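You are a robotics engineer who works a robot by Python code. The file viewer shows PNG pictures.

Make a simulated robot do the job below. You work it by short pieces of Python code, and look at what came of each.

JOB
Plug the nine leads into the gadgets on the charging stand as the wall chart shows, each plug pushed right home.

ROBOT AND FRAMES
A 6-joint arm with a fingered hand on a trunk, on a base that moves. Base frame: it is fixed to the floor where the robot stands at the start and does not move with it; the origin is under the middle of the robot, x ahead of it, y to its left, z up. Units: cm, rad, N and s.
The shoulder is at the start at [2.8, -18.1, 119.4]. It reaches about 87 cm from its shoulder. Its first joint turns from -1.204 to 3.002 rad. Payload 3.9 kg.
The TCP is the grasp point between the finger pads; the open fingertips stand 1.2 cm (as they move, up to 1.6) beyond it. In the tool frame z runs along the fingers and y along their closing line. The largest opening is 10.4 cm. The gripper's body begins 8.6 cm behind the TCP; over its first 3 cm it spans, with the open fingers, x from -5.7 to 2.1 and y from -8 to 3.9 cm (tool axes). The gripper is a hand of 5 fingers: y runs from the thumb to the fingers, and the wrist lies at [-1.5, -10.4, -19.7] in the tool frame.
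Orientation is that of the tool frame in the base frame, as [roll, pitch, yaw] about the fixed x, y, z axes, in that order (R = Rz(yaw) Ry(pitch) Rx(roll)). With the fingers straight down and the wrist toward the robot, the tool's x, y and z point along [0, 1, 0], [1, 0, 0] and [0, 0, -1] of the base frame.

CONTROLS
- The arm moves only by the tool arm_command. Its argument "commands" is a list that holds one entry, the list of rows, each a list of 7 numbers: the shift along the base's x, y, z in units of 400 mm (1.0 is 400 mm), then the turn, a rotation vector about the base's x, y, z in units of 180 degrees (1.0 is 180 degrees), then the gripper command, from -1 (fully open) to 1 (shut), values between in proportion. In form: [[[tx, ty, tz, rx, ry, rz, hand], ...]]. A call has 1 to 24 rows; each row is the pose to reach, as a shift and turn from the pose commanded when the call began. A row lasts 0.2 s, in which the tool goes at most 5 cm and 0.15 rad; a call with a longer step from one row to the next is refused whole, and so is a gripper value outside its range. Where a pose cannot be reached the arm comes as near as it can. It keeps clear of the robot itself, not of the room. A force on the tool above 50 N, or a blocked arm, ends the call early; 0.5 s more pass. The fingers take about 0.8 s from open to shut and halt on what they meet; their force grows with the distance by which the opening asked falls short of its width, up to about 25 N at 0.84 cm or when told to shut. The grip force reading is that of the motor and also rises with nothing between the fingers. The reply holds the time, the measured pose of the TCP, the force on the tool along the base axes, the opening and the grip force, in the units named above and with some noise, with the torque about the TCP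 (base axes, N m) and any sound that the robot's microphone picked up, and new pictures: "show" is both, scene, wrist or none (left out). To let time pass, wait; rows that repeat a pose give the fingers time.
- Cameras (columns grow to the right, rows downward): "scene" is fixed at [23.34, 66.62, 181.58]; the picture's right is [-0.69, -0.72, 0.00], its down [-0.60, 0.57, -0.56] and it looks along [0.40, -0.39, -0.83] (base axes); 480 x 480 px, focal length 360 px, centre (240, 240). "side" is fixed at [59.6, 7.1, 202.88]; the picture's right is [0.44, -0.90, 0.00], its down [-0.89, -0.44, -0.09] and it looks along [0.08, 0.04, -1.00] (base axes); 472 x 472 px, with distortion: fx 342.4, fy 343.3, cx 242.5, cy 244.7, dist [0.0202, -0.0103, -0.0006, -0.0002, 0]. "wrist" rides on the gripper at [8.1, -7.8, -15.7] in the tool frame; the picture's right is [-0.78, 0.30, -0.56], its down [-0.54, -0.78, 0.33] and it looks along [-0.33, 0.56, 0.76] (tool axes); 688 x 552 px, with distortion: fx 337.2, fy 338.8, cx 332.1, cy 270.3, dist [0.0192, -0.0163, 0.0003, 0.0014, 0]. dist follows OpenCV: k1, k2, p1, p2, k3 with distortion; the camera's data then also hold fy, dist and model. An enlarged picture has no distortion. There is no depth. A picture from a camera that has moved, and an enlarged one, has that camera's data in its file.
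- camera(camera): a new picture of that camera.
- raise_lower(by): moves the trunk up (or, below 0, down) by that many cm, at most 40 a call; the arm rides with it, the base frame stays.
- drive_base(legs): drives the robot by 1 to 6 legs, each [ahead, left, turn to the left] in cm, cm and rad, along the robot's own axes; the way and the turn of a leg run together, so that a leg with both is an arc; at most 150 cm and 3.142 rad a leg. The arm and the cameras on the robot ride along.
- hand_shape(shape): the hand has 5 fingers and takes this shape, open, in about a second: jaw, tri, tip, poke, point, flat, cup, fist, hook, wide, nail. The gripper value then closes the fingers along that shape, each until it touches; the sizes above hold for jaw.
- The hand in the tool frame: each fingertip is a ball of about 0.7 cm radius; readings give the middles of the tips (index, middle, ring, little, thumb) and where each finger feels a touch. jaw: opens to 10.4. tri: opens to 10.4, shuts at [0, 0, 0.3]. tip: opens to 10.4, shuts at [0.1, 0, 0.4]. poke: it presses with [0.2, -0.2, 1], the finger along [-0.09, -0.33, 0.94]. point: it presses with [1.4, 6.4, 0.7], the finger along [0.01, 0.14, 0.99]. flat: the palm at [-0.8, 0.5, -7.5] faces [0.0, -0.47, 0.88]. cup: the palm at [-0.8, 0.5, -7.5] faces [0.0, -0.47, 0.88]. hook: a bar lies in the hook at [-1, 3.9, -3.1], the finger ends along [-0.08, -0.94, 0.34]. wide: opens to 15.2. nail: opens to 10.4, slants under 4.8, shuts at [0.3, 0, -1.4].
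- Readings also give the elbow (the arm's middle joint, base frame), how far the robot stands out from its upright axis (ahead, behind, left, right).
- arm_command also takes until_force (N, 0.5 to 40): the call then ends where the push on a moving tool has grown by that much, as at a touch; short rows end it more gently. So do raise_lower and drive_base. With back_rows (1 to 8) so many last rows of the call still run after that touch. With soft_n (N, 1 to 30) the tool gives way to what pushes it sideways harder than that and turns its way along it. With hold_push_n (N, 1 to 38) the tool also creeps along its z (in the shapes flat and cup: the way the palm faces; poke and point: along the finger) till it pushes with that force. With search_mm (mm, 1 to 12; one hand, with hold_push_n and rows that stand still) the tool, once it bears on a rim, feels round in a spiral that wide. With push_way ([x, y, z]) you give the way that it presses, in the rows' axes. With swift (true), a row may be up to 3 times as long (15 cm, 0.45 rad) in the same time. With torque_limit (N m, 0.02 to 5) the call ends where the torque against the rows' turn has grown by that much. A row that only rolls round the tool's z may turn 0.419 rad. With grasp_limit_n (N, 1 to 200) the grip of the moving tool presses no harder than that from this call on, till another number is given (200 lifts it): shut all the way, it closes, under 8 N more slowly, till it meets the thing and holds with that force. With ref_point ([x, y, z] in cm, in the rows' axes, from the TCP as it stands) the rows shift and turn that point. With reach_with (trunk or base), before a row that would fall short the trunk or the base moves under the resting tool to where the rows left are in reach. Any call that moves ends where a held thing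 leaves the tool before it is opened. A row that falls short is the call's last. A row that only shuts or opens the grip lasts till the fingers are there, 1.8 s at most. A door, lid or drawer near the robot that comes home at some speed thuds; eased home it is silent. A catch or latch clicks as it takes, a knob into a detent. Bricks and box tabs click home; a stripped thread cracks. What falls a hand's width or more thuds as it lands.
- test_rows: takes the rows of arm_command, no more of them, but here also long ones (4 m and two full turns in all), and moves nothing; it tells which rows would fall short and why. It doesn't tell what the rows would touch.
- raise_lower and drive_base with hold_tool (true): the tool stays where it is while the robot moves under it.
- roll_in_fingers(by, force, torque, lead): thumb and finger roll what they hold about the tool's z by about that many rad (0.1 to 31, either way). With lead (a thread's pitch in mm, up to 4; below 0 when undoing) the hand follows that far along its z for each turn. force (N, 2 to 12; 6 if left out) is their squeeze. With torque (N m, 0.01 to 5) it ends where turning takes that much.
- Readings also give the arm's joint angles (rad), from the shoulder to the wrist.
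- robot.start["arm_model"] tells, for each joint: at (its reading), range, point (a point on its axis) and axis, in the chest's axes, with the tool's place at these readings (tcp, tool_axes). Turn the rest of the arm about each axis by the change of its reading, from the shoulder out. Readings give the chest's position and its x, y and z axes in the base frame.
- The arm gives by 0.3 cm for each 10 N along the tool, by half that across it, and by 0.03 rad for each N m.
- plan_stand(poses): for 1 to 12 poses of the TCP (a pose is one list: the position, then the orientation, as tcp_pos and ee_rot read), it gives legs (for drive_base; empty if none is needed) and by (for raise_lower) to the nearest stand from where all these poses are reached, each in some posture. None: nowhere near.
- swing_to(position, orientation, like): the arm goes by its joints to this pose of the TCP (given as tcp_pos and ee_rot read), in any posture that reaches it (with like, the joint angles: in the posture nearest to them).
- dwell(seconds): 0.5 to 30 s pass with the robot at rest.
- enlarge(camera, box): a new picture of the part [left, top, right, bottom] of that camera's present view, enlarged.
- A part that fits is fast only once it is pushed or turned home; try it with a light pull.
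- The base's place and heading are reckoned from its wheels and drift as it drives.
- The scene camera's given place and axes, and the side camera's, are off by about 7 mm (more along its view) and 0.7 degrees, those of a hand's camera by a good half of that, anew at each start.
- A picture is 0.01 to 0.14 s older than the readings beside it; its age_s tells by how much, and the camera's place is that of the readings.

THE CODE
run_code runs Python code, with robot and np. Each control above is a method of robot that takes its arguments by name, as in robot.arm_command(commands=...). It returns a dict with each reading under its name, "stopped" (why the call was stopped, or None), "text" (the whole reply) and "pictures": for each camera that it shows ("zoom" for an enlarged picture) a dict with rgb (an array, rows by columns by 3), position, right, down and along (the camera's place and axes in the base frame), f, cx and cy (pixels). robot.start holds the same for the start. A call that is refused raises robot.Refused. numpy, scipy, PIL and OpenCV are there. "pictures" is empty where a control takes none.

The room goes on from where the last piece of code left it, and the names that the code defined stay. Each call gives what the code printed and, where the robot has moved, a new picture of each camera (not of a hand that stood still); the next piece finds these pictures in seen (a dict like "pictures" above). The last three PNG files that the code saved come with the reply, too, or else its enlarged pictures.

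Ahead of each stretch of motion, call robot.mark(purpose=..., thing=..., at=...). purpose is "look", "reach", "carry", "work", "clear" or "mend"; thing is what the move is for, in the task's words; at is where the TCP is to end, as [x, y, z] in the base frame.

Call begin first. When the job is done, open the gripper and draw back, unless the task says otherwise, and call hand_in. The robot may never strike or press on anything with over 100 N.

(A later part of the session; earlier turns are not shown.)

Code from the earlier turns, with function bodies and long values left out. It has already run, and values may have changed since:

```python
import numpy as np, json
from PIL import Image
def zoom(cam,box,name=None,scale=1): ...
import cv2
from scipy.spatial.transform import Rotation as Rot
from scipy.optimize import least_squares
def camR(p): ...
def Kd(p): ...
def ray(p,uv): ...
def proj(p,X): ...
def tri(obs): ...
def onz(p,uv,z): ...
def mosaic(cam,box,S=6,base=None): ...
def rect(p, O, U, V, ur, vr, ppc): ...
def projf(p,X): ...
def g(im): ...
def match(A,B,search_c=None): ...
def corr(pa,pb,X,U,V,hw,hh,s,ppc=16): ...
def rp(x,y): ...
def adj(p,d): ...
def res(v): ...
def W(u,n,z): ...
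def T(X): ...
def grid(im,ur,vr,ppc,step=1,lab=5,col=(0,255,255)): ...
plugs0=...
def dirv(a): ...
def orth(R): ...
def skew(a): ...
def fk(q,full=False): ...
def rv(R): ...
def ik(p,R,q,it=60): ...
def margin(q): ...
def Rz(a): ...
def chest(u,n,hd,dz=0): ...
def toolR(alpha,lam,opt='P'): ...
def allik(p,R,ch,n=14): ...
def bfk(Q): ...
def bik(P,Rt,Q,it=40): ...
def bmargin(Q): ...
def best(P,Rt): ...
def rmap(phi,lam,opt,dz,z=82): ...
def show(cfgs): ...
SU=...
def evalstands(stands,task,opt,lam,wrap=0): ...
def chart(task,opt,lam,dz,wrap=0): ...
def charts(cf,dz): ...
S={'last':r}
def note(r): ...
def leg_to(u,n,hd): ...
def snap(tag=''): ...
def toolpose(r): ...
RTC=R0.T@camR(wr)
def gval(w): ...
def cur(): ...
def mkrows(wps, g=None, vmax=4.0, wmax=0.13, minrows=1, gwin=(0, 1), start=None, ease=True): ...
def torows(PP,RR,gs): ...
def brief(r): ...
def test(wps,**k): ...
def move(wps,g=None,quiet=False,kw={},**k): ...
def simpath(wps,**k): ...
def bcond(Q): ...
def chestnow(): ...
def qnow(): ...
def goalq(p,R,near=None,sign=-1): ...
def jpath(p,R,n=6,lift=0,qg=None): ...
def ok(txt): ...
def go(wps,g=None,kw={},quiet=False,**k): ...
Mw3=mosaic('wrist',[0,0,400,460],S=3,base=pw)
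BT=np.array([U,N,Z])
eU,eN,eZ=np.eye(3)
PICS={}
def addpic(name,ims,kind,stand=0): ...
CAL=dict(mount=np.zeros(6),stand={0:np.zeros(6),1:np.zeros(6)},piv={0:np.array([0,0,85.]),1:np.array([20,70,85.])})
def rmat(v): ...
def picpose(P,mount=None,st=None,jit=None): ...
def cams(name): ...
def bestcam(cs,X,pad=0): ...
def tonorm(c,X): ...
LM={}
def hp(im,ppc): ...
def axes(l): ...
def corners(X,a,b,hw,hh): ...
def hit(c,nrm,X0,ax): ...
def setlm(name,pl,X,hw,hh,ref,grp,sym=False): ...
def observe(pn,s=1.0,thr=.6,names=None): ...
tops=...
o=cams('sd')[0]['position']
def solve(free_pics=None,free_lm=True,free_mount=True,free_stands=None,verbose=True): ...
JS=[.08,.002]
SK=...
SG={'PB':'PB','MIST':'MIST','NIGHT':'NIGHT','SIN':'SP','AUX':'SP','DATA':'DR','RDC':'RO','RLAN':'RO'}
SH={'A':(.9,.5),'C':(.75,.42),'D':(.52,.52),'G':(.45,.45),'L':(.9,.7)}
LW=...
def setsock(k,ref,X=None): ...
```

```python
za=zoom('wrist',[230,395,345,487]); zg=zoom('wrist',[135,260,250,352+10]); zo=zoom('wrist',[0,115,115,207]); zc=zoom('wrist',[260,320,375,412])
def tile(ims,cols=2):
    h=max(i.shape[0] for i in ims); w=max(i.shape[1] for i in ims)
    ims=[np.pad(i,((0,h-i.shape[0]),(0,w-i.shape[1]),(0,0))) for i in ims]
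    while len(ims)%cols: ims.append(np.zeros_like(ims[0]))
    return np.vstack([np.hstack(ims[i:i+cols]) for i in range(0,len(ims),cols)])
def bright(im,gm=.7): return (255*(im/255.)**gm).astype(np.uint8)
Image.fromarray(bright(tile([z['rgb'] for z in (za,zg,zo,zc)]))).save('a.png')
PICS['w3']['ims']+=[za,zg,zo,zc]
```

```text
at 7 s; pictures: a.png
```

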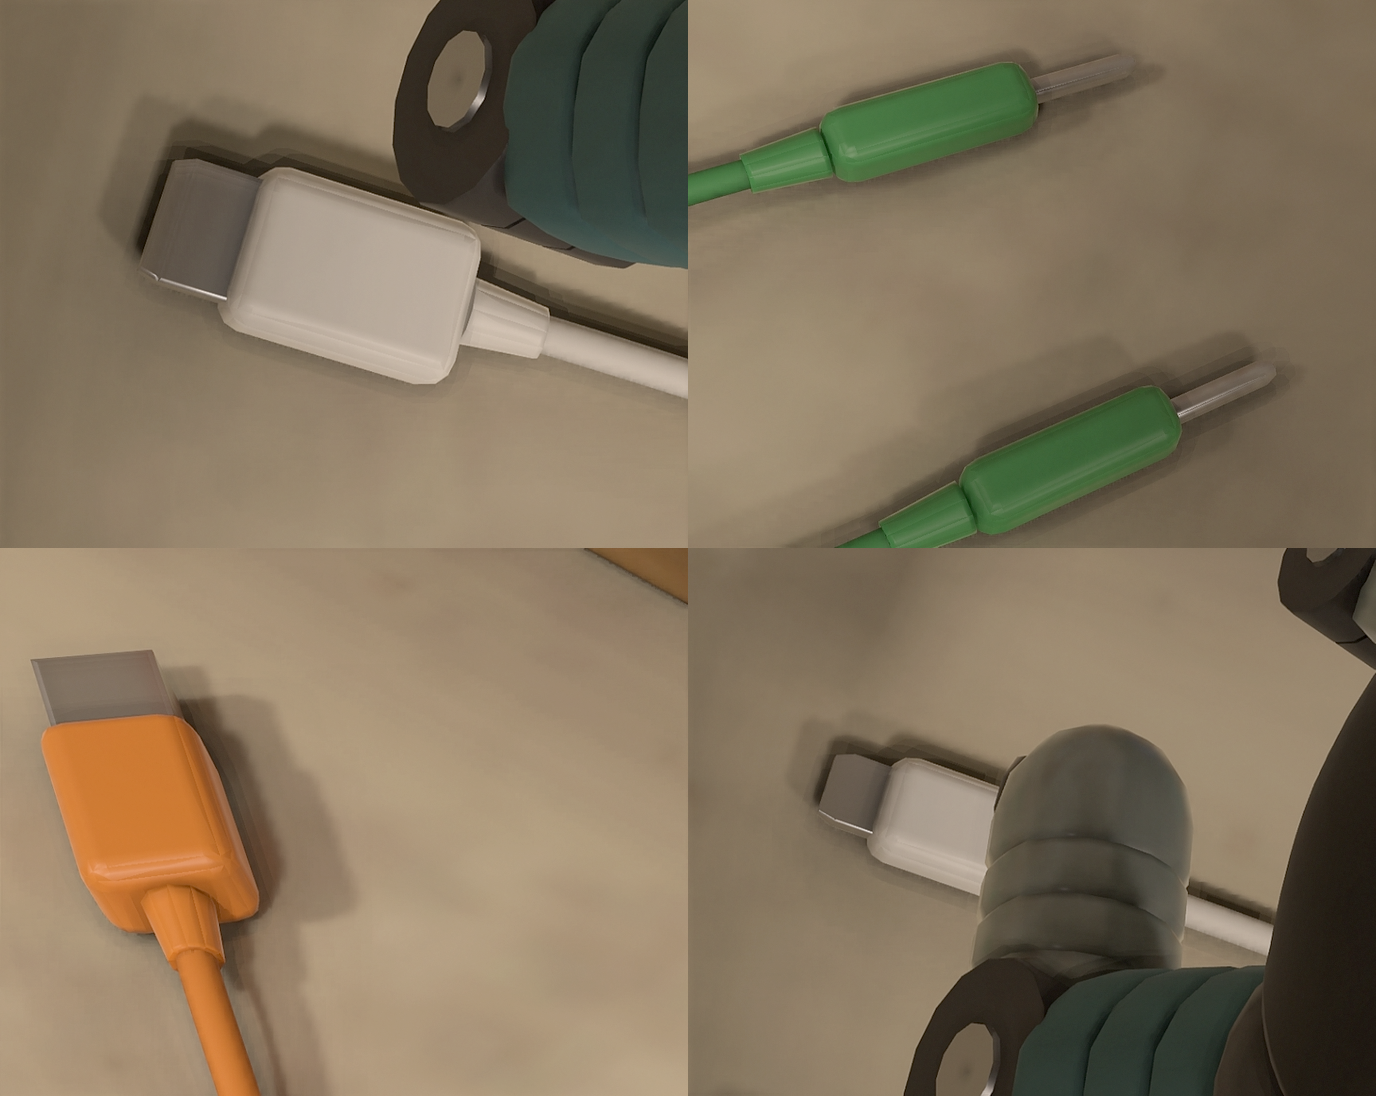

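```python
from scipy.spatial import ConvexHull
from scipy.ndimage import map_coordinates, gaussian_filter1d
DIM={'A':dict(L=2.5,w=1.6,h=.85,r=.2,ml=1.0,mw=1.2,mh=.45,rnd=0,ch=.08),
     'C':dict(L=2.5,w=1.2,h=.75,r=.2,ml=.7,mw=.83,mh=.26,rnd=0,ch=.06),
     'D':dict(L=2.5,w=1.0,h=1.0,r=.25,ml=.95,mw=.55,mh=.55,rnd=1,ch=.12),
     'G':dict(L=2.5,w=.85,h=.85,r=.22,ml=1.4,mw=.35,mh=.35,rnd=1,ch=.1),
     'L':dict(L=2.5,w=1.5,h=1.3,r=.2,ml=1.2,mw=1.17,mh=.8,rnd=0,ch=.02)}
_oct=np.array([[np.cos(a)*np.cos(b),np.sin(a)*np.cos(b),np.sin(b)] for a in np.linspace(0,np.pi/2,4) for b in np.linspace(0,np.pi/2,4)[:-1]]+[[0,0,1]])
_sg=np.array([[i,j,k] for i in(-1,1) for j in(-1,1) for k in(-1,1)])
_an=np.linspace(0,2*np.pi,16,endpoint=False)
def parts(d):
    hb=np.array([d['L'],d['w'],d['h']])/2
    body=(_sg[:,None]*((hb-d['r'])+d['r']*_oct)[None]).reshape(-1,3)
    x0=d['L']/2; x1=x0+d['ml']; ring=np.c_[np.cos(_an),np.sin(_an)] if d['rnd'] else np.array([[1,1],[1,-1],[-1,-1],[-1,1.]])
    m=np.vstack([np.c_[np.full(len(ring),x),ring*[d['mw']/2-c,d['mh']/2-c]] for x,c in ((x0,0),(x1-2*d['ch'],0),(x1,d['ch']))])
    rg=np.c_[np.cos(_an),np.sin(_an)]
    rel=np.vstack([np.c_[np.full(16,x),rg*r_] for x,r_ in ((-x0,.33),(-x0-.8,.24))])
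    return [body,m,rel]
def boxhit(o,P,lo,hi):
    v=P-o
    with np.errstate(divide='ignore',invalid='ignore'): t1=(lo-o)/v;t2=(hi-o)/v
    tn=np.minimum(t1,t2).max(1); tf=np.maximum(t1,t2).min(1)
    return (tn<tf)&(tn<1-.03/np.linalg.norm(v,axis=1))
def caphit(o,P,a,b,r):
    hit_=np.zeros(len(P),bool); v=P-o; Ln=np.linalg.norm(v,axis=1); v=v/Ln[:,None]
    for t in np.linspace(0,1,7):
        c=a+(b-a)*t-o; s=v@c; d2=c@c-s*s
        hit_|=(d2<r*r)&(s-np.sqrt(np.maximum(r*r-d2,0))<Ln+.3)
    return hit_
def silh(c,p,R,d,occ=(),step=.08,use=(0,1)):
    ps=parts(d); o=R.T@(c['position']-p); out=[]
    for k in use:
        V=ps[k]; uv=projf(c,V@R.T+p); hv=ConvexHull(uv).vertices
        for i,j in zip(hv,np.roll(hv,-1)):
            e=uv[j]-uv[i]; le=np.linalg.norm(e); sc_=c['f']/np.linalg.norm(o); n=le/sc_/step
            if n<.5: continue
            for t in (np.arange(int(n+.5))+.5)/int(n+.5): out.append((k,i,j,t,e[1]/le,-e[0]/le))
    out=np.array(out); P=spts(out,ps); vis=np.ones(len(P),bool)
    for k in range(3):
        sh=.04 if k==0 else 0; vis&=~(boxhit(o,P,ps[k].min(0)+sh,ps[k].max(0)-sh)&(out[:,0]!=k))
    vis&=~((out[:,0]==1)&(P[:,0]<d['L']/2+.03))
    for a,b,r_ in occ: vis&=~caphit(c['position'],P@R.T+p,a,b,r_)
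    return out[vis]
def spts(sm,ps):
    P=np.zeros((len(sm),3))
    for k in range(3):
        m=sm[:,0]==k; t=sm[m,3:4]; P[m]=ps[k][sm[m,1].astype(int)]*(1-t)+ps[k][sm[m,2].astype(int)]*t
    return P
def labim(c):
    if 'lab' not in c: c['lab']=cv2.GaussianBlur(cv2.cvtColor(bright(c['rgb'],.7).astype(np.float32)/255,cv2.COLOR_RGB2LAB),(0,0),.8)*np.array([1,1.8,1.8],np.float32)
    return c['lab']
def edges(c,uv,nr,rng_px):
    lab=labim(c); ts=np.arange(-np.ceil(rng_px)-3,np.ceil(rng_px)+3.01,.5)
    xy=(uv[:,None]+nr[:,None]*ts[None,:,None]-.5).astype(np.float32); tg=np.c_[-nr[:,1],nr[:,0]].astype(np.float32)
    pr=sum(cv2.remap(lab,xy[...,0]+o*tg[:,0:1],xy[...,1]+o*tg[:,1:2],cv2.INTER_LINEAR,borderMode=cv2.BORDER_REPLICATE) for o in(-1.5,0,1.5))/3
    gr=np.linalg.norm(gaussian_filter1d(pr,2,axis=1,order=1),axis=2)*2
    sc_=gr*np.exp(-.5*(ts/(rng_px*.8+1))**2); sc_[:,:4]=0; sc_[:,-4:]=0; i=sc_.argmax(1); a=np.arange(len(i))
    i=np.clip(i,1,len(ts)-2); y0,y1,y2=gr[a,i-1],gr[a,i],gr[a,i+1]; pk=(y1>=y0-.05)&(y1>=y2-.05)
    off=np.clip(.5*(y0-y2)/np.minimum(y0-2*y1+y2,-1e-6),-1,1)
    h,w=lab.shape[:2]; ins=(uv>3).all(1)&(uv[:,0]<w-3)&(uv[:,1]<h-3)
    return ts[i]+off*.5,np.clip(y1/3,0,1)*pk*ins
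def fitplug(cs,p,R,d,sig=(1,1,1,.3,.3,.3),dimf=(),occ=(),rngs=(.3,.2,.12,.08,.05,.05),extra=None,use=(0,1)):
    p0,R0=np.array(p,float),R.copy(); d=dict(d); x=np.r_[np.zeros(6),[d[k] for k in dimf]]; xd=x[6:].copy()
    def unpack(x):
        dd=dict(d); dd.update({k:v for k,v in zip(dimf,x[6:])})
        if dd['rnd']: dd['mh']=dd['mw']
        return p0+R0@x[:3],R0@rmat(x[3:6]),dd
    for rg in rngs:
        p,R,dd=unpack(x); data=[]
        for c in cs:
            sm=silh(c,p,R,dd,occ,use=use); uv=projf(c,spts(sm,parts(dd))@R.T+p); sc_=c['f']/((p-c['position'])@c['along'])
            t,w=edges(c,uv,sm[:,4:6],max(rg*sc_,1.5)); data.append((c,sm,uv+sm[:,4:6]*t[:,None],w,sc_))
        def res(x):
            p,R,dd=unpack(x); ps=parts(dd); r=[x[:6]/np.array(sig),(x[6:]-xd)/.1]
            for c,sm,tg,w,sc_ in data:
                e=((projf(c,spts(sm,ps)@R.T+p)-tg)*sm[:,4:6]).sum(1)/sc_; s0=max(rg/5,.012+.4/sc_)
                e=e/s0; r.append(np.sign(e)*np.sqrt(w*np.log1p(e*e))*.6)
            if extra: r.append(np.atleast_1d(extra(p,R)))
            return np.concatenate(r)
        s=least_squares(res,x,method='lm'); x=s.x
    p,R,dd=unpack(x); inl=[]
    for c,sm,tg,w,sc_ in data:
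        e=((projf(c,spts(sm,parts(dd))@R.T+p)-tg)*sm[:,4:6]).sum(1)/sc_; inl.append(round(float(((np.abs(e)<.02+.5/sc_)&(w>.3)).mean()),2))
    sd_=np.sqrt(np.diag(np.linalg.inv(s.jac.T@s.jac)))
    return p,R,dd,dict(inl=inl,sd=sd_)
def overlay(c,p,R,d,occ=(),half=3.0,size=420,marks=()):
    uv=projf(c,p+R[:,0]*.4)[0]; sc_=c['f']/((p-c['position'])@c['along']); k=size/(2*half*sc_)
    M=np.array([[k,0,size/2-k*(uv[0]-.5)-.5],[0,k,size/2-k*(uv[1]-.5)-.5]])
    im=cv2.warpAffine(bright(c['rgb']),M,(size,size),flags=cv2.INTER_CUBIC if k>1 else cv2.INTER_AREA)
    sm=silh(c,p,R,d,occ,step=.1,use=(0,1,2))
    for q,kk in zip((projf(c,spts(sm,parts(d))@R.T+p)-uv)*k+size/2-.5,sm[:,0]): cv2.circle(im,(int(q[0]*8),int(q[1]*8)),8,(255,0,0) if kk==0 else (0,80,255),-1,cv2.LINE_AA,3)
    for X in marks:
        q=(projf(c,X)[0]-uv)*k+size/2-.5; cv2.drawMarker(im,(int(q[0]),int(q[1])),(255,255,0),cv2.MARKER_CROSS,10)
    return im
def plugR(a): return Rz(np.radians(a)+np.pi/2)
def ypr(R):
    y,p,r=Rot.from_matrix(R).as_euler('ZYX',degrees=True); return np.round([(y-90+180)%360-180,-p,r],1)  # heading, nose-up, roll
ZT=80.15
def viewsof(pns,X):
    out=[]
    for pn in pns:
        c=bestcam(cams(pn),corners(np.array(X),eU,eN,1.5,1.5))
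        if c is not None: out.append(c)
    return out
ims=[];PL={}
for k,ty,pns in [('W4A','A',['w3','w0','sd','sc']),('G1','G',['w3','w1','w0','sc']),('O1','L',['w3','w1','sd','sc'])]:
    u,n,a=plugs0[k]; X=np.array([u+.25,n,ZT+DIM[ty]['h']/2]); cs=viewsof(pns,X)
    p,R,d,inf=fitplug(cs,X,plugR(a),DIM[ty],rngs=(.5,.4,.3,.2))
    p,R,d,inf=fitplug(cs,p,R,DIM[ty],dimf=('L','w','h','r','ml','mw','mh'),rngs=(.2,.15,.1,.08,.05))
    print(k,p,ypr(R),{a:round(float(b),2) for a,b in d.items()},inf['inl']); PL[k]=(p,R,d)
    ims+=[overlay(c,p,R,d,size=340) for c in cs]
Image.fromarray(tile(ims,4)).save('a.png')
```

```text
W4A [40.838 66.25  80.763] [96.4 -1.2  0.8] {'L': 2.57, 'w': 1.59, 'h': 0.82, 'r': 0.29, 'ml': 0.92, 'mw': 1.12, 'mh': 0.49, 'rnd': 0.0, 'ch': 0.08} [0.81, 0.84, 0.6, 0.49]
G1 [28.981 72.066 80.799] [-37.8  -2.5  -3.7] {'L': 2.55, 'w': 0.84, 'h': 0.86, 'r': 0.26, 'ml': 1.45, 'mw': 0.32, 'mh': 0.32, 'rnd': 1.0, 'ch': 0.1} [0.87, 0.87, 0.85, 0.67]
O1 [15.473 74.962 80.88 ] [52.1 -0.1 -3.4] {'L': 2.53, 'w': 1.47, 'h': 1.28, 'r': 0.29, 'ml': 1.13, 'mw': 1.14, 'mh': 0.93, 'rnd': 0.0, 'ch': 0.02} [0.75, 0.89, 0.61]
at 7 s; pictures: a.png
```

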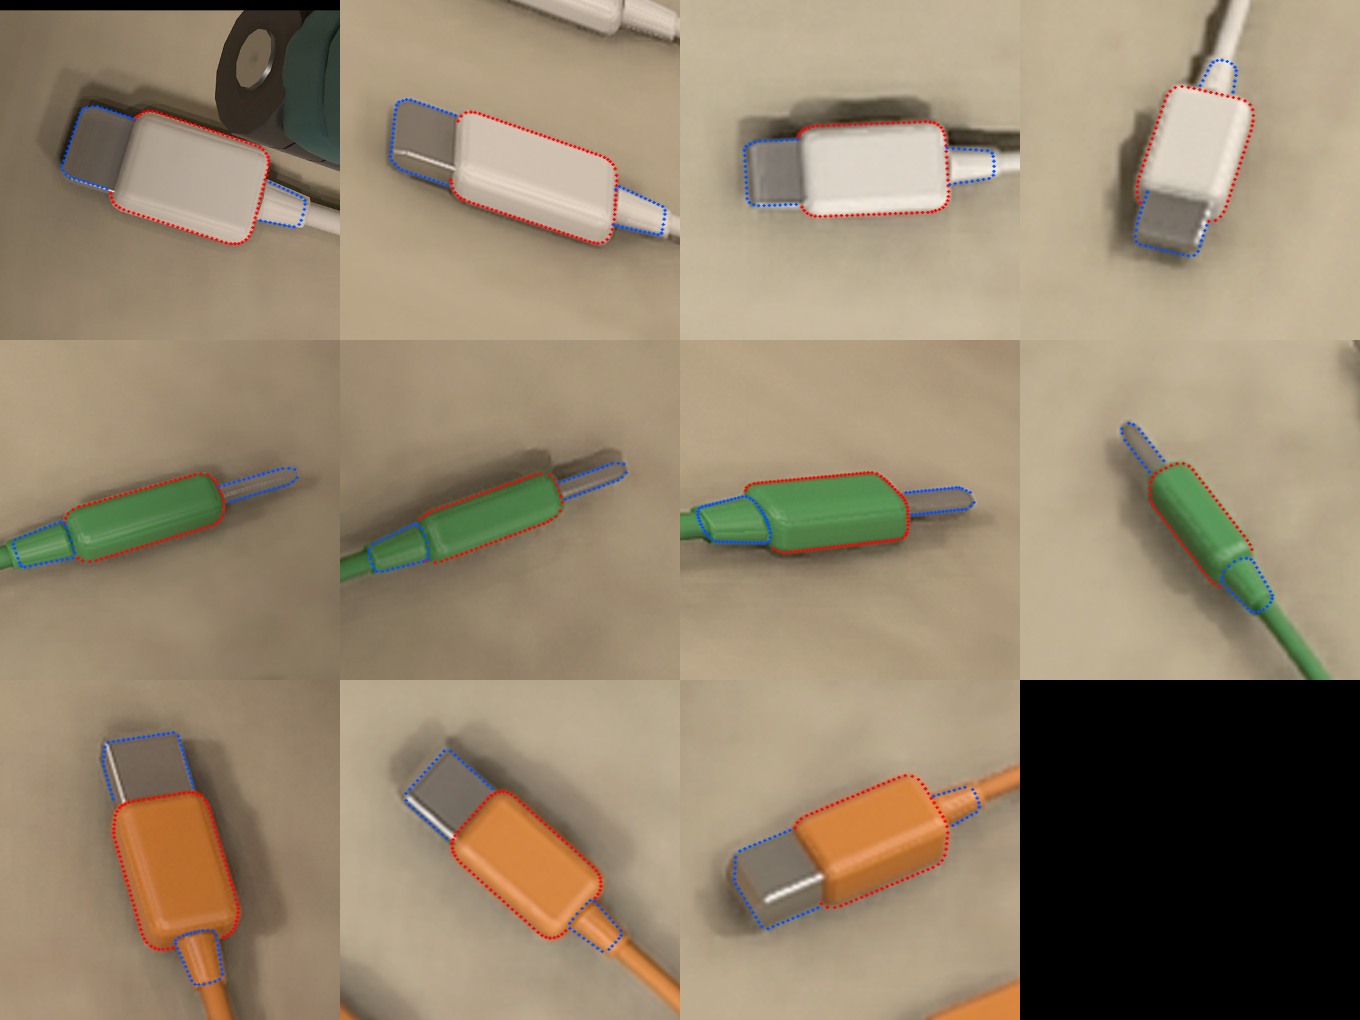

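```python
DIM['A'].update(L=2.55,w=1.59,h=.81,r=.28,ml=.95,mw=1.16,mh=.45); DIM['G'].update(L=2.55,w=.85,h=.85,r=.26,ml=1.43,mw=.34,mh=.34); DIM['L'].update(L=2.55,w=1.48,h=1.28,r=.28,ml=1.15,mw=1.15,mh=.85)
DIM['C'].update(L=2.55,r=.26); DIM['D'].update(L=2.55,r=.28)
ZT=80.3; ims=[]
for k,ty,pns in [('W4C','C',['w0','sd','sc']),('W3C','C',['w0','sd','sc']),('B3D','D',['sd','sc']),('B1D','D',['sd','sc']),('B2D','D',['sd','sc'])]:
    u,n,a=plugs0[k]; X=np.array([u+.25,n,ZT+DIM[ty]['h']/2]); cs=viewsof(pns,X)
    p,R,d,inf=fitplug(cs,X,plugR(a),DIM[ty],rngs=(.5,.4,.3,.2),sig=(1,1,.2,.05,.05,.3))
    p,R,d,inf=fitplug(cs,p,R,DIM[ty],dimf=('w','h','ml','mw','mh'),rngs=(.2,.15,.1,.08,.05),sig=(1,1,.2,.05,.05,.3))
    print(k,p,ypr(R),{a:round(float(b),2) for a,b in d.items()},inf['inl']); PL[k]=(p,R,d)
    ims+=[overlay(c,p,R,d,size=300) for c in cs]
Image.fromarray(tile(ims,4)).save('a.png')
```

```text
W4C [40.212 71.006 80.707] [96.3 -0.6  4.4] {'L': 2.55, 'w': 1.14, 'h': 0.77, 'r': 0.26, 'ml': 0.71, 'mw': 0.72, 'mh': 0.12, 'rnd': 0.0, 'ch': 0.06} [0.76, 0.82, 0.62]
W3C [36.758 51.721 80.702] [-77.5   0.1  -3.9] {'L': 2.55, 'w': 1.15, 'h': 0.8, 'r': 0.26, 'ml': 0.68, 'mw': 0.74, 'mh': 0.19, 'rnd': 0.0, 'ch': 0.06} [0.88, 0.83, 0.65]
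B3D [ 8.552 63.274 80.911] [56.9 -0.1  5.6] {'L': 2.55, 'w': 1.05, 'h': 0.95, 'r': 0.28, 'ml': 0.94, 'mw': 0.57, 'mh': 0.57, 'rnd': 1.0, 'ch': 0.12} [0.88, 0.57]
B1D [-23.531  70.139  80.966] [-81.3   2.   -3.3] {'L': 2.55, 'w': 1.03, 'h': 0.95, 'r': 0.28, 'ml': 0.91, 'mw': 0.46, 'mh': 0.46, 'rnd': 1.0, 'ch': 0.12} [0.85, 0.72]
B2D [-24.562  55.511  80.833] [98.3 -1.5  1. ] {'L': 2.55, 'w': 0.98, 'h': 1.03, 'r': 0.28, 'ml': 0.93, 'mw': 0.5, 'mh': 0.5, 'rnd': 1.0, 'ch': 0.12} [0.51, 0.62]
at 7 s; pictures: a.png
```

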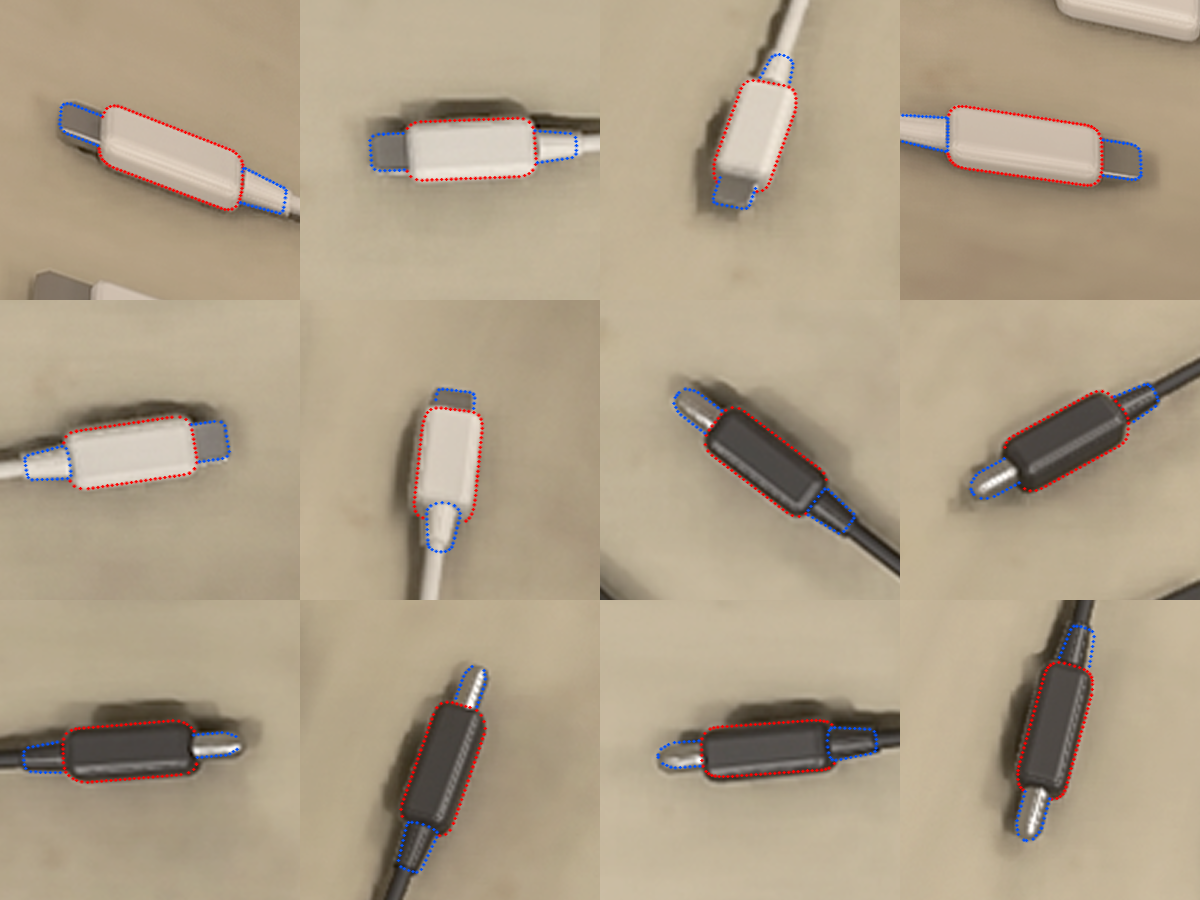

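```python
DIM['C'].update(w=1.17,h=.76,ml=.7,mw=.8,mh=.25); DIM['D'].update(w=1.0,h=1.0,ml=.93,mw=.54,mh=.54)
r=note(robot.dwell(seconds=0.5)); brief(r); print(r['fingertips'])
pw=snap('h1b'); p1,R1=cur(); print(R1.T@(pw['position']-p1), rv(RTC.T@R1.T@camR(pw)), pw['position']-Mw3['position'])
z=zoom('wrist',[260,250,430,420])
TTC=np.array([8.13,-7.8,-15.8])
def toolcam(z,mount=None):
    m=CAL['mount'] if mount is None else mount
    q=dict(z); q['position']=TTC+RTC@m[:3]; q['right'],q['down'],q['along']=(RTC@rmat(m[3:])).T; return q
def drawtips(z,tips,rr=(.7,.7,.7,.7,.7)):
    c=toolcam(z); im=bright(z['rgb']).copy()
    for t,r_ in zip(tips,rr):
        uv=projf(c,t)[0]; d=(np.array(t)-c['position'])@c['along']; cv2.circle(im,(int(uv[0]),int(uv[1])),int(r_*c['f']/d),(255,0,0),1,cv2.LINE_AA)
    return im
Image.fromarray(drawtips(z,r['fingertips'])).save('a.png')
```

```text
t 7.3 tcp [38.782 71.266 87.11 ] F [-0.243  0.202 -0.4  ] w 2.08 gf 0.0 q [ 0.009  1.22   1.716  1.33  -0.883  0.232] stop None
    ['mean force: [0.2, -0.21, 0.09]']
[[0.33, 1.58, -1.46], [-0.91, -0.42, -4.83], [-2.48, -0.81, -5.55], [-3.61, -0.81, -6.19], [0.2, -1.81, -1.58]]
[  8.184  -7.879 -15.864] [ 0.002 -0.002 -0.002] [0.   0.01 0.  ]
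at 7 s; pictures: scene, wrist, side, a.png
```

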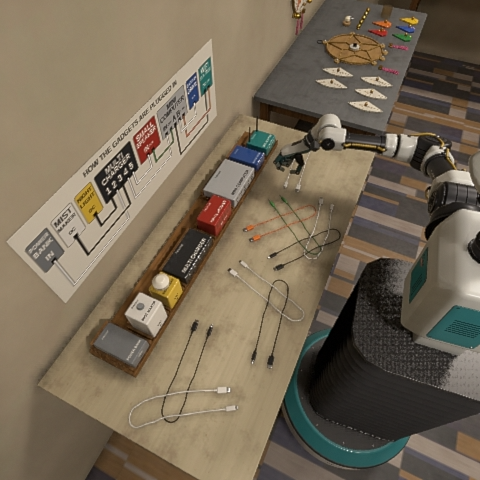

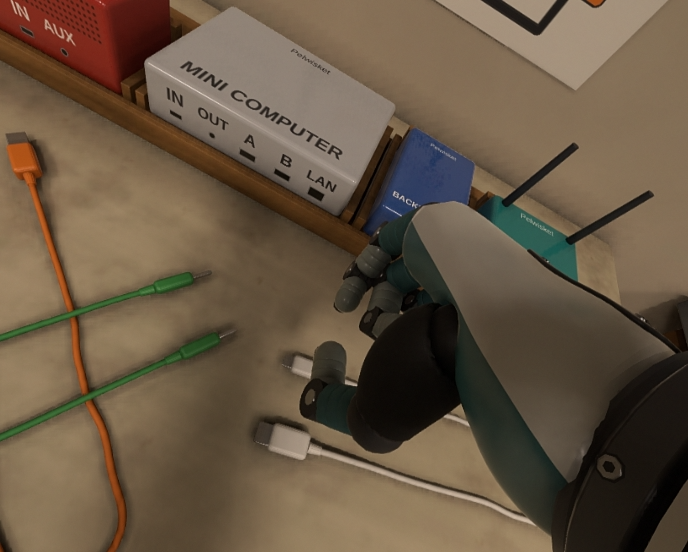

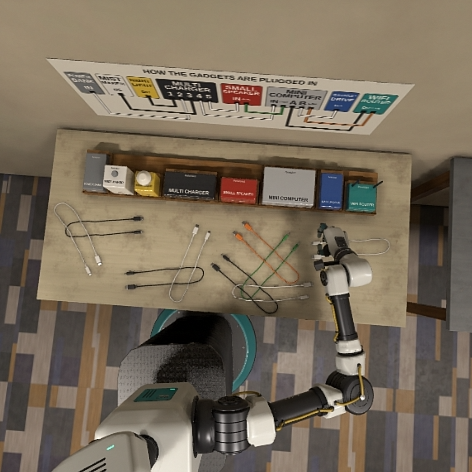

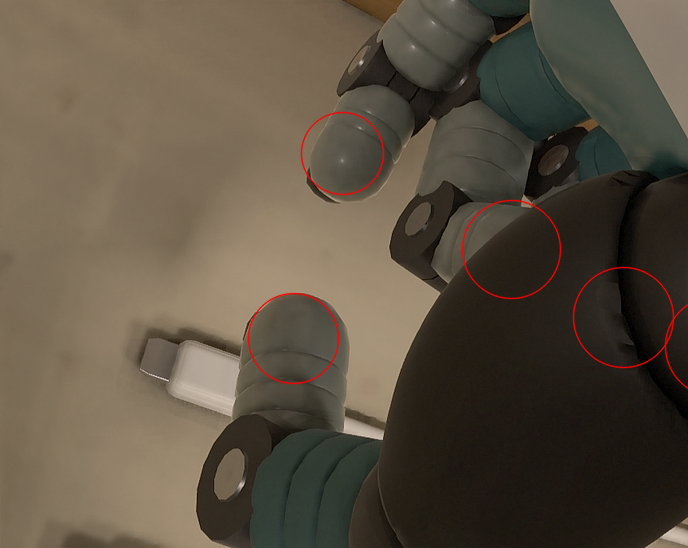

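```python
def wtool(pn):
    # true tool pose in the table frame from a located wrist picture
    p,R=picpose(PICS[pn]); m=CAL['mount']; Rt=R@(RTC@rmat(m[3:])).T; return p-Rt@(TTC+RTC@m[:3]),Rt
def tR(alpha,lam,opt='P'): return BT@toolR(alpha,lam,opt)
def setanchor(pn):
    S['anchor']=(wtool(pn),toolpose(S['last']))
def tobase(p,R):
    (pw_,Rw_),(pb,Rb)=S['anchor']; A=BT.T@rmat(CAL['stand'][S['stand']][3:]).T
    return pb+A@(np.array(p)-pw_),A@(R@Rw_.T)@A.T@Rb
def toworld(p=None,R=None):
    if p is None: p,R=cur()
    (pw_,Rw_),(pb,Rb)=S['anchor']; A=BT.T@rmat(CAL['stand'][S['stand']][3:]).T
    return pw_+A.T@(p-pb),A.T@(R@Rb.T)@A@Rw_
setanchor('w3'); print(wtool('w3')[0],ypr(wtool('w3')[1]@np.diag([1,-1,-1])))
p,R,d=PL['W4C']; Rg=tR(ypr(R)[0],15); PIN=np.array([0.1,0,0.4])
tg=np.array([p[0],p[1],83.6])-Rg@PIN
r=note(robot.hand_shape(shape='tip')); S['g']=-1.
r=go([tobase(tg,Rg)],g=gval(2.3),minrows=5); print(r['fingertips'])
z=zoom('wrist',[240,250,410,420]); Image.fromarray(drawtips(z,r['fingertips'])).save('a.png')
zoom('scene',[255,135,335,215],'b.png',2)
```

```text
[39.18  71.226 87.16 ] [93.7 15.  -0.1]
t 10.6 tcp [40.235 70.945 84.08 ] F [1.036 0.454 0.5  ] w 1.89 gf 0.1 q [ 0.059  1.133  1.602  1.367 -0.927  0.045] stop None
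    ["joints allow a turn about the tool's z of: [1.745, -1.047]"]
[[-0.01, 1.82, 0.37], [-0.9, -0.39, -4.77], [-2.52, -0.73, -5.58], [-3.72, -0.84, -6.31], [0.0, -1.76, 0.33]]
at 11 s; pictures: scene, wrist, side, a.png, b.png
```

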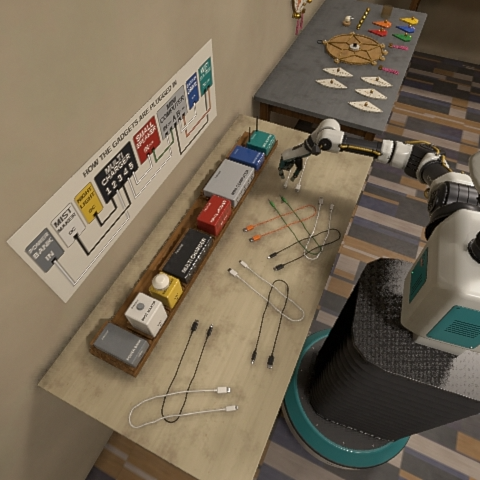

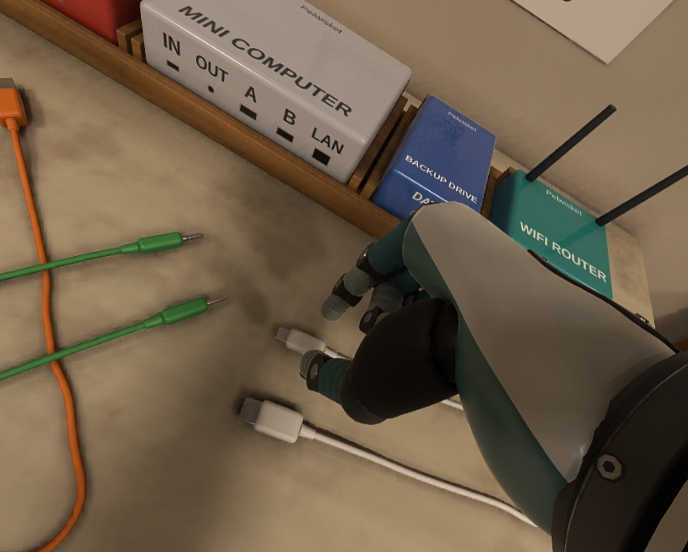

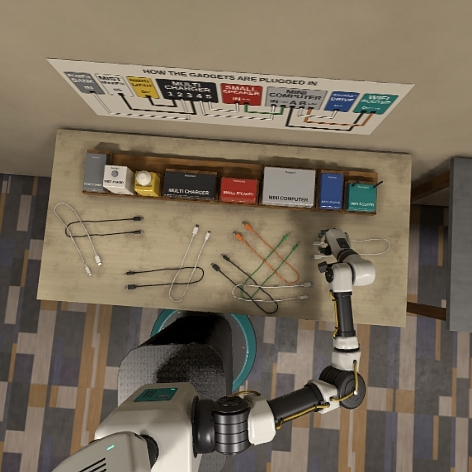

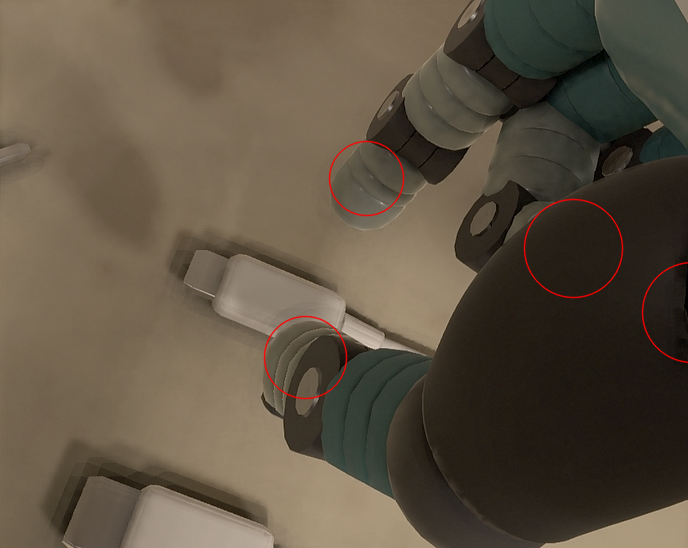

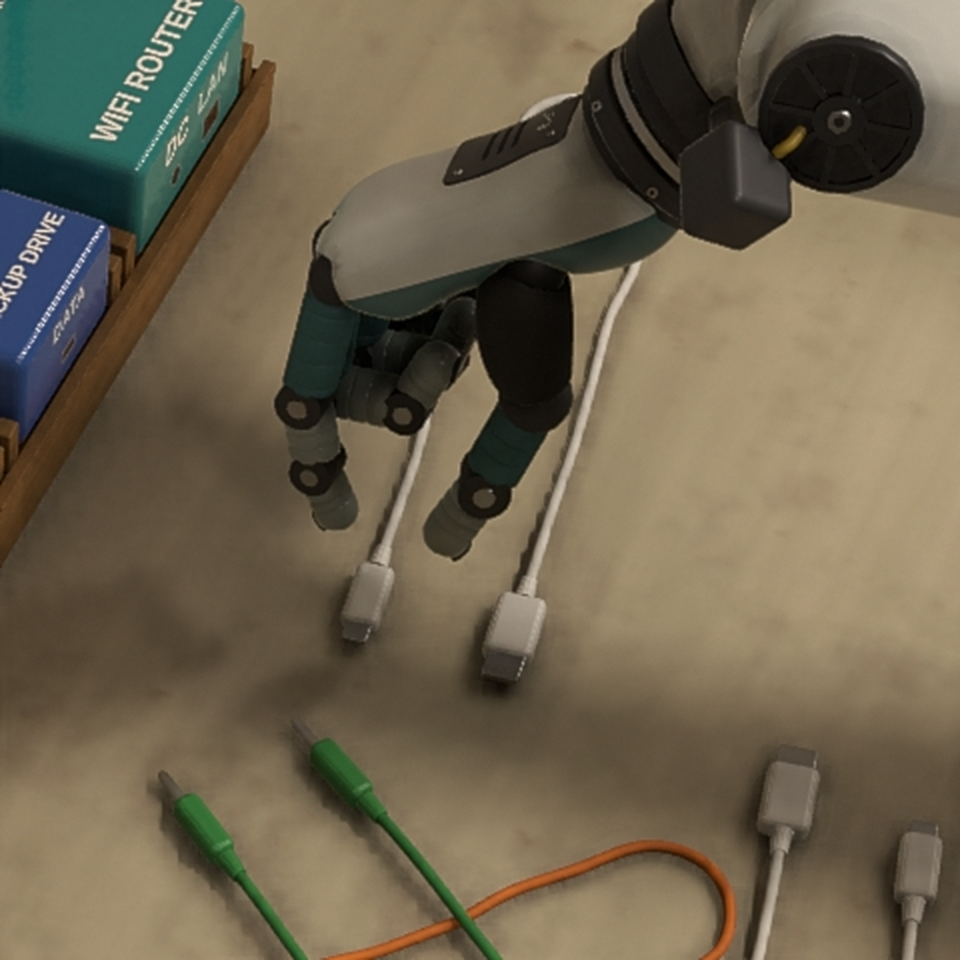

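```python
S['np']=4
def wbox(uv,k=3.):
    w,h=688/k,552/k; l=np.clip(uv[0]-w/2,0,688-w); t=np.clip(uv[1]-h/2,0,552-h)
    return [int(l),int(t),int(l+w),int(t+h)]
def look(extra=(),pinch=True,s=.7,verbose=True,maxz=4):
    pw=robot.camera(camera='wrist')['pictures']['wrist']; name='w%d'%S['np']; S['np']+=1
    addpic(name,[pw],'wrist',S['stand']); c=cams(name)[0]; P=PICS[name]; P['rd']=S['last']
    X=np.array([l['X'] for l in LM.values()]); uv=projf(c,X); v=X-c['position']; dist=np.linalg.norm(v,axis=1)
    inc=np.array([(-vv[2] if l['pl']=='top' else vv[1]) for vv,l in zip(v,LM.values())])/dist
    hand=(uv[:,0]>395)&(uv[:,1]>200+.62*np.maximum(uv[:,0]-470,0))
    okk=(uv[:,0]>10)&(uv[:,0]<678)&(uv[:,1]>8)&(uv[:,1]<544)&(inc>.16)&(dist<55)&~hand&(v@c['along']>0)
    left=uv[okk]; k=2.4
    for _ in range(maxz):
        if len(left)==0: break
        bs=[wbox(a+o,k) for a in left for o in ([0,0],[90,70],[-90,70],[90,-70],[-90,-70])]
        ins=lambda b:(left[:,0]>b[0]+(22 if b[0]>0 else 0))&(left[:,0]<b[2]-(22 if b[2]<687 else 0))&(left[:,1]>b[1]+(18 if b[1]>0 else 0))&(left[:,1]<b[3]-(18 if b[3]<551 else 0))
        b=max(bs,key=lambda b:ins(b).sum()); P['ims'].append(zoom('wrist',b)); left=left[~ins(b)]
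    if pinch: P['ims'].append(zoom('wrist',[250,275,388,385])); P['pinch']=len(P['ims'])-1
    for X in extra: P['ims'].append(zoom('wrist',wbox(projf(c,X)[0],4.5)))
    observe(name,s); solve([name],False,False,[],False); observe(name,.3); solve([name],False,False,[],False)
    setanchor(name); p,R=wtool(name); S['pic']=name
    if verbose: print(name,'n',len(P['obs']),'jit',P['jit'],'tool',p)
    return name
pn=look(extra=[PL['W4C'][0]])
zs=zoom('scene',[255,135,335,215])
def fixcam(k,z):
    p,R=picpose(PICS[k]); q=dict(z); q['position']=p; q['right'],q['down'],q['along']=R.T; return q
pt,Rt=wtool(pn); cz=fixcam(pn,z); cs_=fixcam('sc',zs)
for a,b,t in [((369,192),(168,254),r['fingertips'][0]),((305,368),(223.5,265.5),r['fingertips'][4])]:
    X,e=tri([(cz,a),(cs_,b)]); print(Rt.T@(X-pt),e,t)
p,R,d=PL['W4C']; cs=[cams(pn)[-1]]+viewsof(['w0','sd','sc'],p)
p,R,d,inf=fitplug(cs,p,R,DIM['C'],sig=(1,1,.2,.05,.05,.3)); print(p,ypr(R),inf,Rt.T@(p-pt)); PL['W4C']=(p,R,d)
Image.fromarray(overlay(cs[0],p,R,d)).save('a.png')
```

```text
w4 n 20 jit [ 0.011 -0.067  0.12  -0.     0.001  0.   ] tool [40.544 70.971 84.072]
[-0.049  1.52   0.149] [0.04, 0.04] [-0.01, 1.82, 0.37]
[ 0.156 -2.058 -0.108] [0.03, 0.03] [0.0, -1.76, 0.33]
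[40.223 71.021 80.697] [97.2 -0.1  4.2] {'inl': [0.43, 0.8, 0.63, 0.58], 'sd': array([0.006, 0.008, 0.009, 0.023, 0.009, 0.008])} [-0.59   0.084  3.338]
at 11 s; pictures: a.png
```

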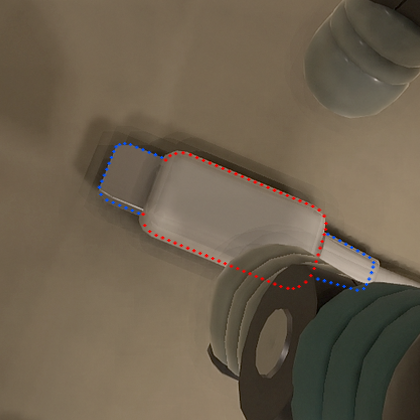

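```python
PIN=np.array([0.0,-0.22,0.2])   # pinch middle in my tool frame
def rowsto(poses,g):
    p0_,R0_=cur(); gs=g if np.ndim(g) else [g]*len(poses)
    return torows(np.array([p0_]+[p for p,R in poses]),np.array([R0_]+[R for p,R in poses]),np.r_[0,gs])
def cmd(poses,g,quiet=False,**kw):
    r=note(robot.arm_command(commands=[rowsto(poses,g)],**kw)); S['g']=float(np.ravel(g)[-1])
    if not quiet: brief(r)
    return r
def still(n,g,quiet=False,**kw):
    gs=g if np.ndim(g) else [g]*n
    r=note(robot.arm_command(commands=[[[0,0,0,0,0,0,float(x)] for x in gs]],**kw)); S['g']=float(gs[-1])
    if not quiet: brief(r)
    return r
def pinchw():
    p,R=toworld(); return p+R@PIN
def descend(xy,Rg,zc=81.0,f=3):
    p0_=pinchw(); _,Rw=toworld(); zs=[]; z=p0_[2]
    while z>zc-.55:
        z-=.5 if z>zc+.85 else .16; zs.append(z)
    poses=[]
    for z in zs:
        t=min(1,(p0_[2]-z)/max(p0_[2]-zc-1.2,.5)); R=rmat(rv(Rg@Rw.T)*t)@Rw
        poses.append(tobase(np.r_[p0_[:2]+(np.array(xy[:2])-p0_[:2])*t,z]-R@PIN,R))
    r=cmd(poses,S['g'],until_force=f); print('pinch at',pinchw()); return r
p,R,d=PL['W4C']; Rg=tR(ypr(R)[0],15)
r=descend(p-R[:,0]*.15,Rg)
r=still(1,1.0,grasp_limit_n=5); print(r['fingertips'])
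pn=look(); z=PICS[pn]['ims'][-1]; Image.fromarray(bright(z['rgb'])).save('a.png'); zoom('scene',[255,140,335,220],'b.png',2)
```

```text
t 13.3 tcp [39.995 71.319 81.17 ] F [-0.538 -0.004  0.9  ] w 2.2 gf 0.1 q [ 0.113  1.025  1.539  1.295 -0.965 -0.037] stop stopped in row 11: the force on the tool changed by as much as was asked; the commanded pose now lies on the row's line, as far along as the tool got
    ["joints allow a turn about the tool's z of: [2.269, -0.873]", "stopped in row 11: the force on the tool changed by as much as was asked; the commanded pose now lies on the row's line, as far along as the tool got"]
pinch at [40.283 71.122 80.969]
t 14.1 tcp [40.01  71.302 81.22 ] F [0.036 0.093 0.3  ] w 0.45 gf 4.5 q [ 0.112  1.026  1.539  1.299 -0.963 -0.037] stop None
    ['mean force: [-0.19, 0.05, 0.6]', 'touch: [[0.11, 0.52, 0.47], -, -, -, [0.02, -0.89, 0.53]]', "joints allow a turn about the tool's z of: [2.269, -0.873]"]
[[0.07, 1.04, 0.45], [-0.92, -0.38, -4.67], [-2.52, -0.73, -5.58], [-3.69, -0.72, -6.26], [-0.04, -1.44, 0.22]]
w5 n 20 jit [ 0.014  0.038  0.123  0.001  0.002 -0.002] tool [40.346 71.351 81.336]
at 14 s; pictures: scene, wrist, side, a.png, b.png
```

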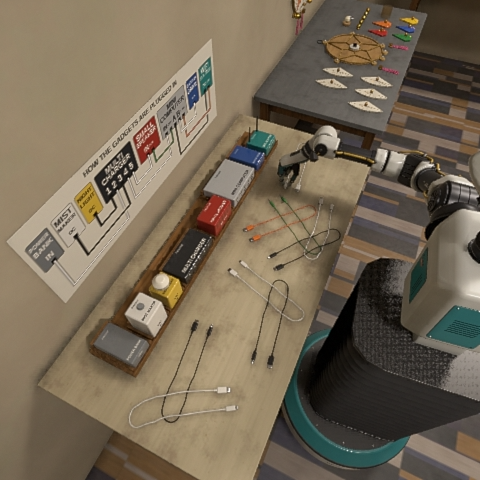

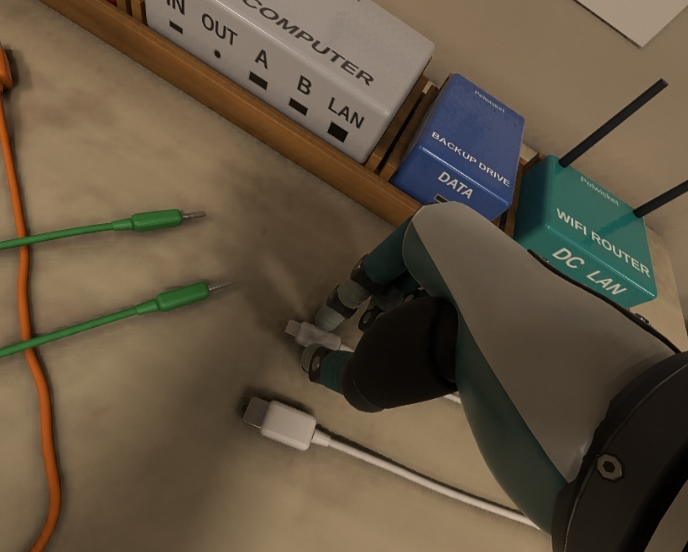

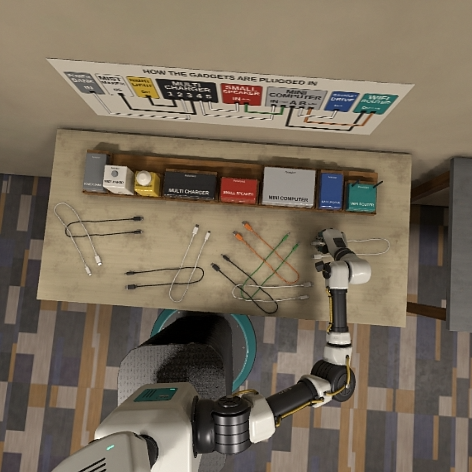

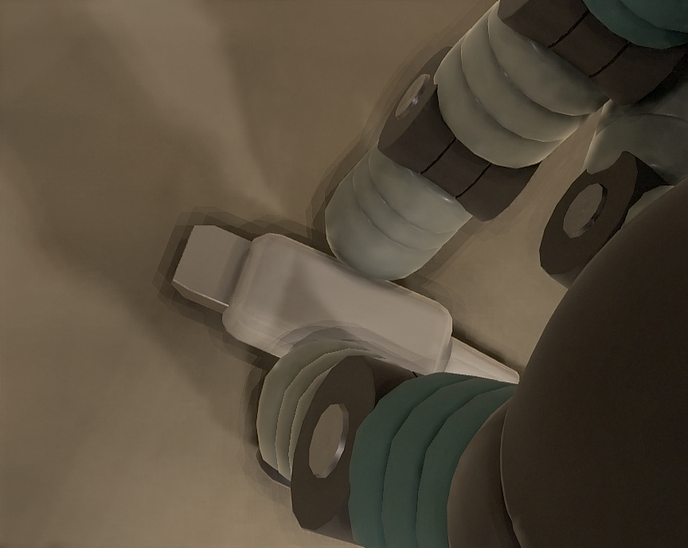

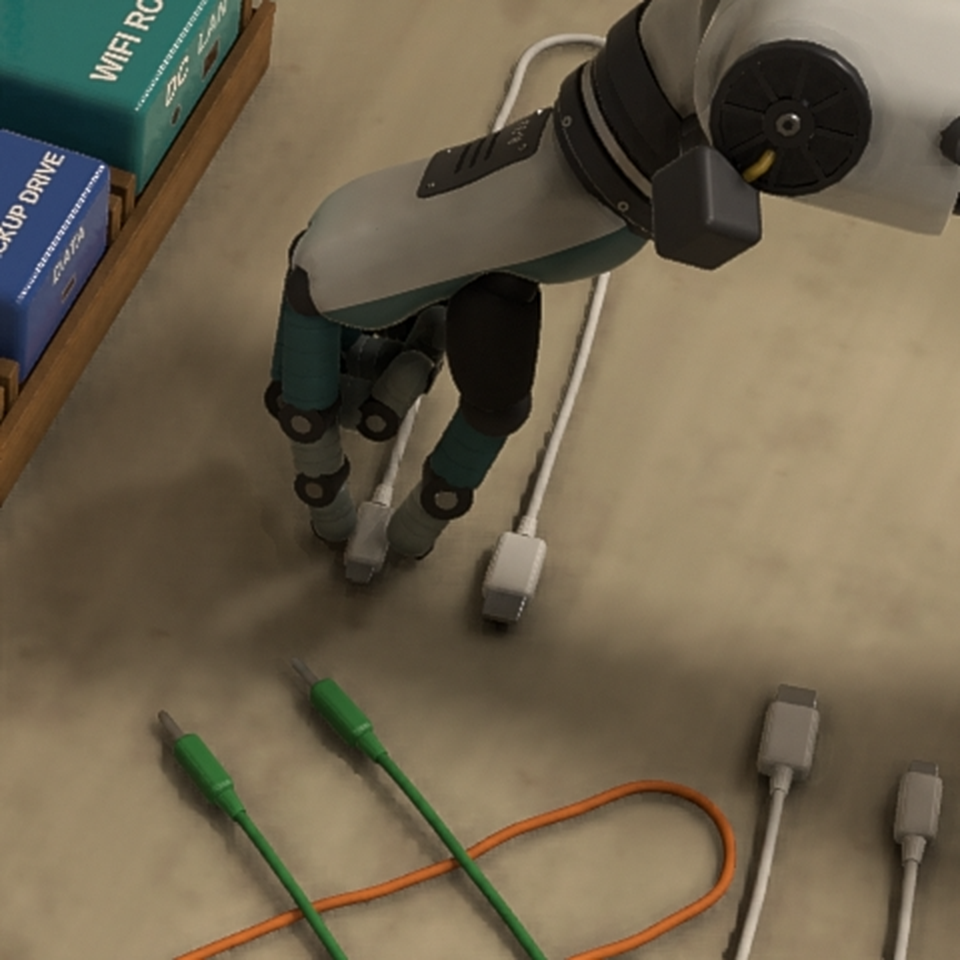

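```python
def fingers_occ(pn,tips=None):
    pt,Rt=wtool(pn); tips=np.array(tips or PICS[pn]['rd']['fingertips']); FO=np.array([0,-.25,-.2])
    i,t=tips[0]+FO,tips[4]+FO; w=lambda x: pt+Rt@x
    return [(w(i),w(i+[.1,.7,-1.8]),.72),(w(t),w(t+[.2,-.8,-1.8]),.9),(w(t+[.2,-.8,-1.8]),w(t+[.4,-2,-4.5]),1.15),(w(np.array([.3,-3.5,-5])),w(np.array([.3,-3.5,-8])),1.9)]
p,R,d=PL['W4C']; c=cams(pn)[PICS[pn]['pinch']]; occ=fingers_occ(pn)
p2,R2,d,inf=fitplug([c],p,R,DIM['C'],sig=(.5,.5,.05,.08,.05,.2),occ=occ); print(p2,ypr(R2),inf)
pt,Rt=wtool(pn); INH=(Rt.T@(p2-pt),Rt.T@R2); print(INH[0]); im1=overlay(c,p2,R2,d,occ)
robot.mark(purpose='carry',thing='small white plug to BACKUP DRIVE DATA',at=list(W(42.7,78,84.8)))
r=still(1,1.0,grasp_limit_n=16); print(r['fingertips'])
pw_,Rw=toworld(); r=cmd([tobase(pw_+[0,0,dz],Rw) for dz in (.6,1.4,2.2,3.0)],1.0); print(r['fingertips'])
pn=look(); pt,Rt=wtool(pn); c=cams(pn)[PICS[pn]['pinch']]; occ=fingers_occ(pn); zs=fixcam('sc',zoom('scene',[255,135,335,215]))
p3,R3,d,inf=fitplug([c,zs],pt+Rt@INH[0],Rt@INH[1],DIM['C'],sig=(.3,.3,.3,.2,.3,.2),occ=occ); print(p3,ypr(R3),inf,Rt.T@(p3-pt))
Image.fromarray(tile([im1,overlay(c,p3,R3,d,occ),overlay(zs,p3,R3,d,occ)],3)).save('a.png')
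```

```text
[40.265 70.986 80.689] [97.8 -1.1  9.7] {'inl': [0.69], 'sd': array([0.01 , 0.028, 0.05 , 0.062, 0.04 , 0.024])}
[-0.041 -0.353  0.657]
t 14.9 tcp [39.92  71.402 81.59 ] F [-0.154  0.704  6.4  ] w 0.69 gf 15.5 q [ 0.112  1.03   1.541  1.3   -0.963 -0.035] stop None
    ['mean force: [-0.21, 0.19, 3.03]', 'touch: [[0.08, 0.05, 0.41], -, -, -, [0.02, -0.68, 0.81]]', "joints allow a turn about the tool's z of: [2.269, -0.873]"]
[[0.21, 0.39, 0.24], [-0.76, -0.48, -5.43], [-2.48, -0.71, -6.11], [-3.58, -0.71, -6.73], [-0.03, -0.91, 0.12]]
t 16.2 tcp [39.945 71.467 84.11 ] F [-0.984 -0.045  0.   ] w 0.45 gf 7.5 q [ 0.091  1.107  1.595  1.344 -0.958  0.024] stop None
    ['touch: [[0.2, 0.04, 0.59], -, -, -, [0.17, -1.02, 0.91]]', "joints allow a turn about the tool's z of: [1.92, -1.047]"]
[[0.38, 0.3, 0.31], [-0.83, -0.16, -5.83], [-2.49, -0.46, -6.57], [-3.74, -0.6, -7.13], [-0.01, -0.86, 0.25]]
w6 n 20 jit [ 0.025 -0.05   0.001 -0.     0.     0.001] tool [40.332 71.365 84.192]
[40.172 71.097 83.59 ] [93.9  1.4  9.4] {'inl': [0.09, 0.1], 'sd': array([0.023, 0.103, 0.173, 0.127, 0.097, 0.061])} [ 0.034 -0.247  0.631]
at 16 s; pictures: scene, wrist, side, a.png
```

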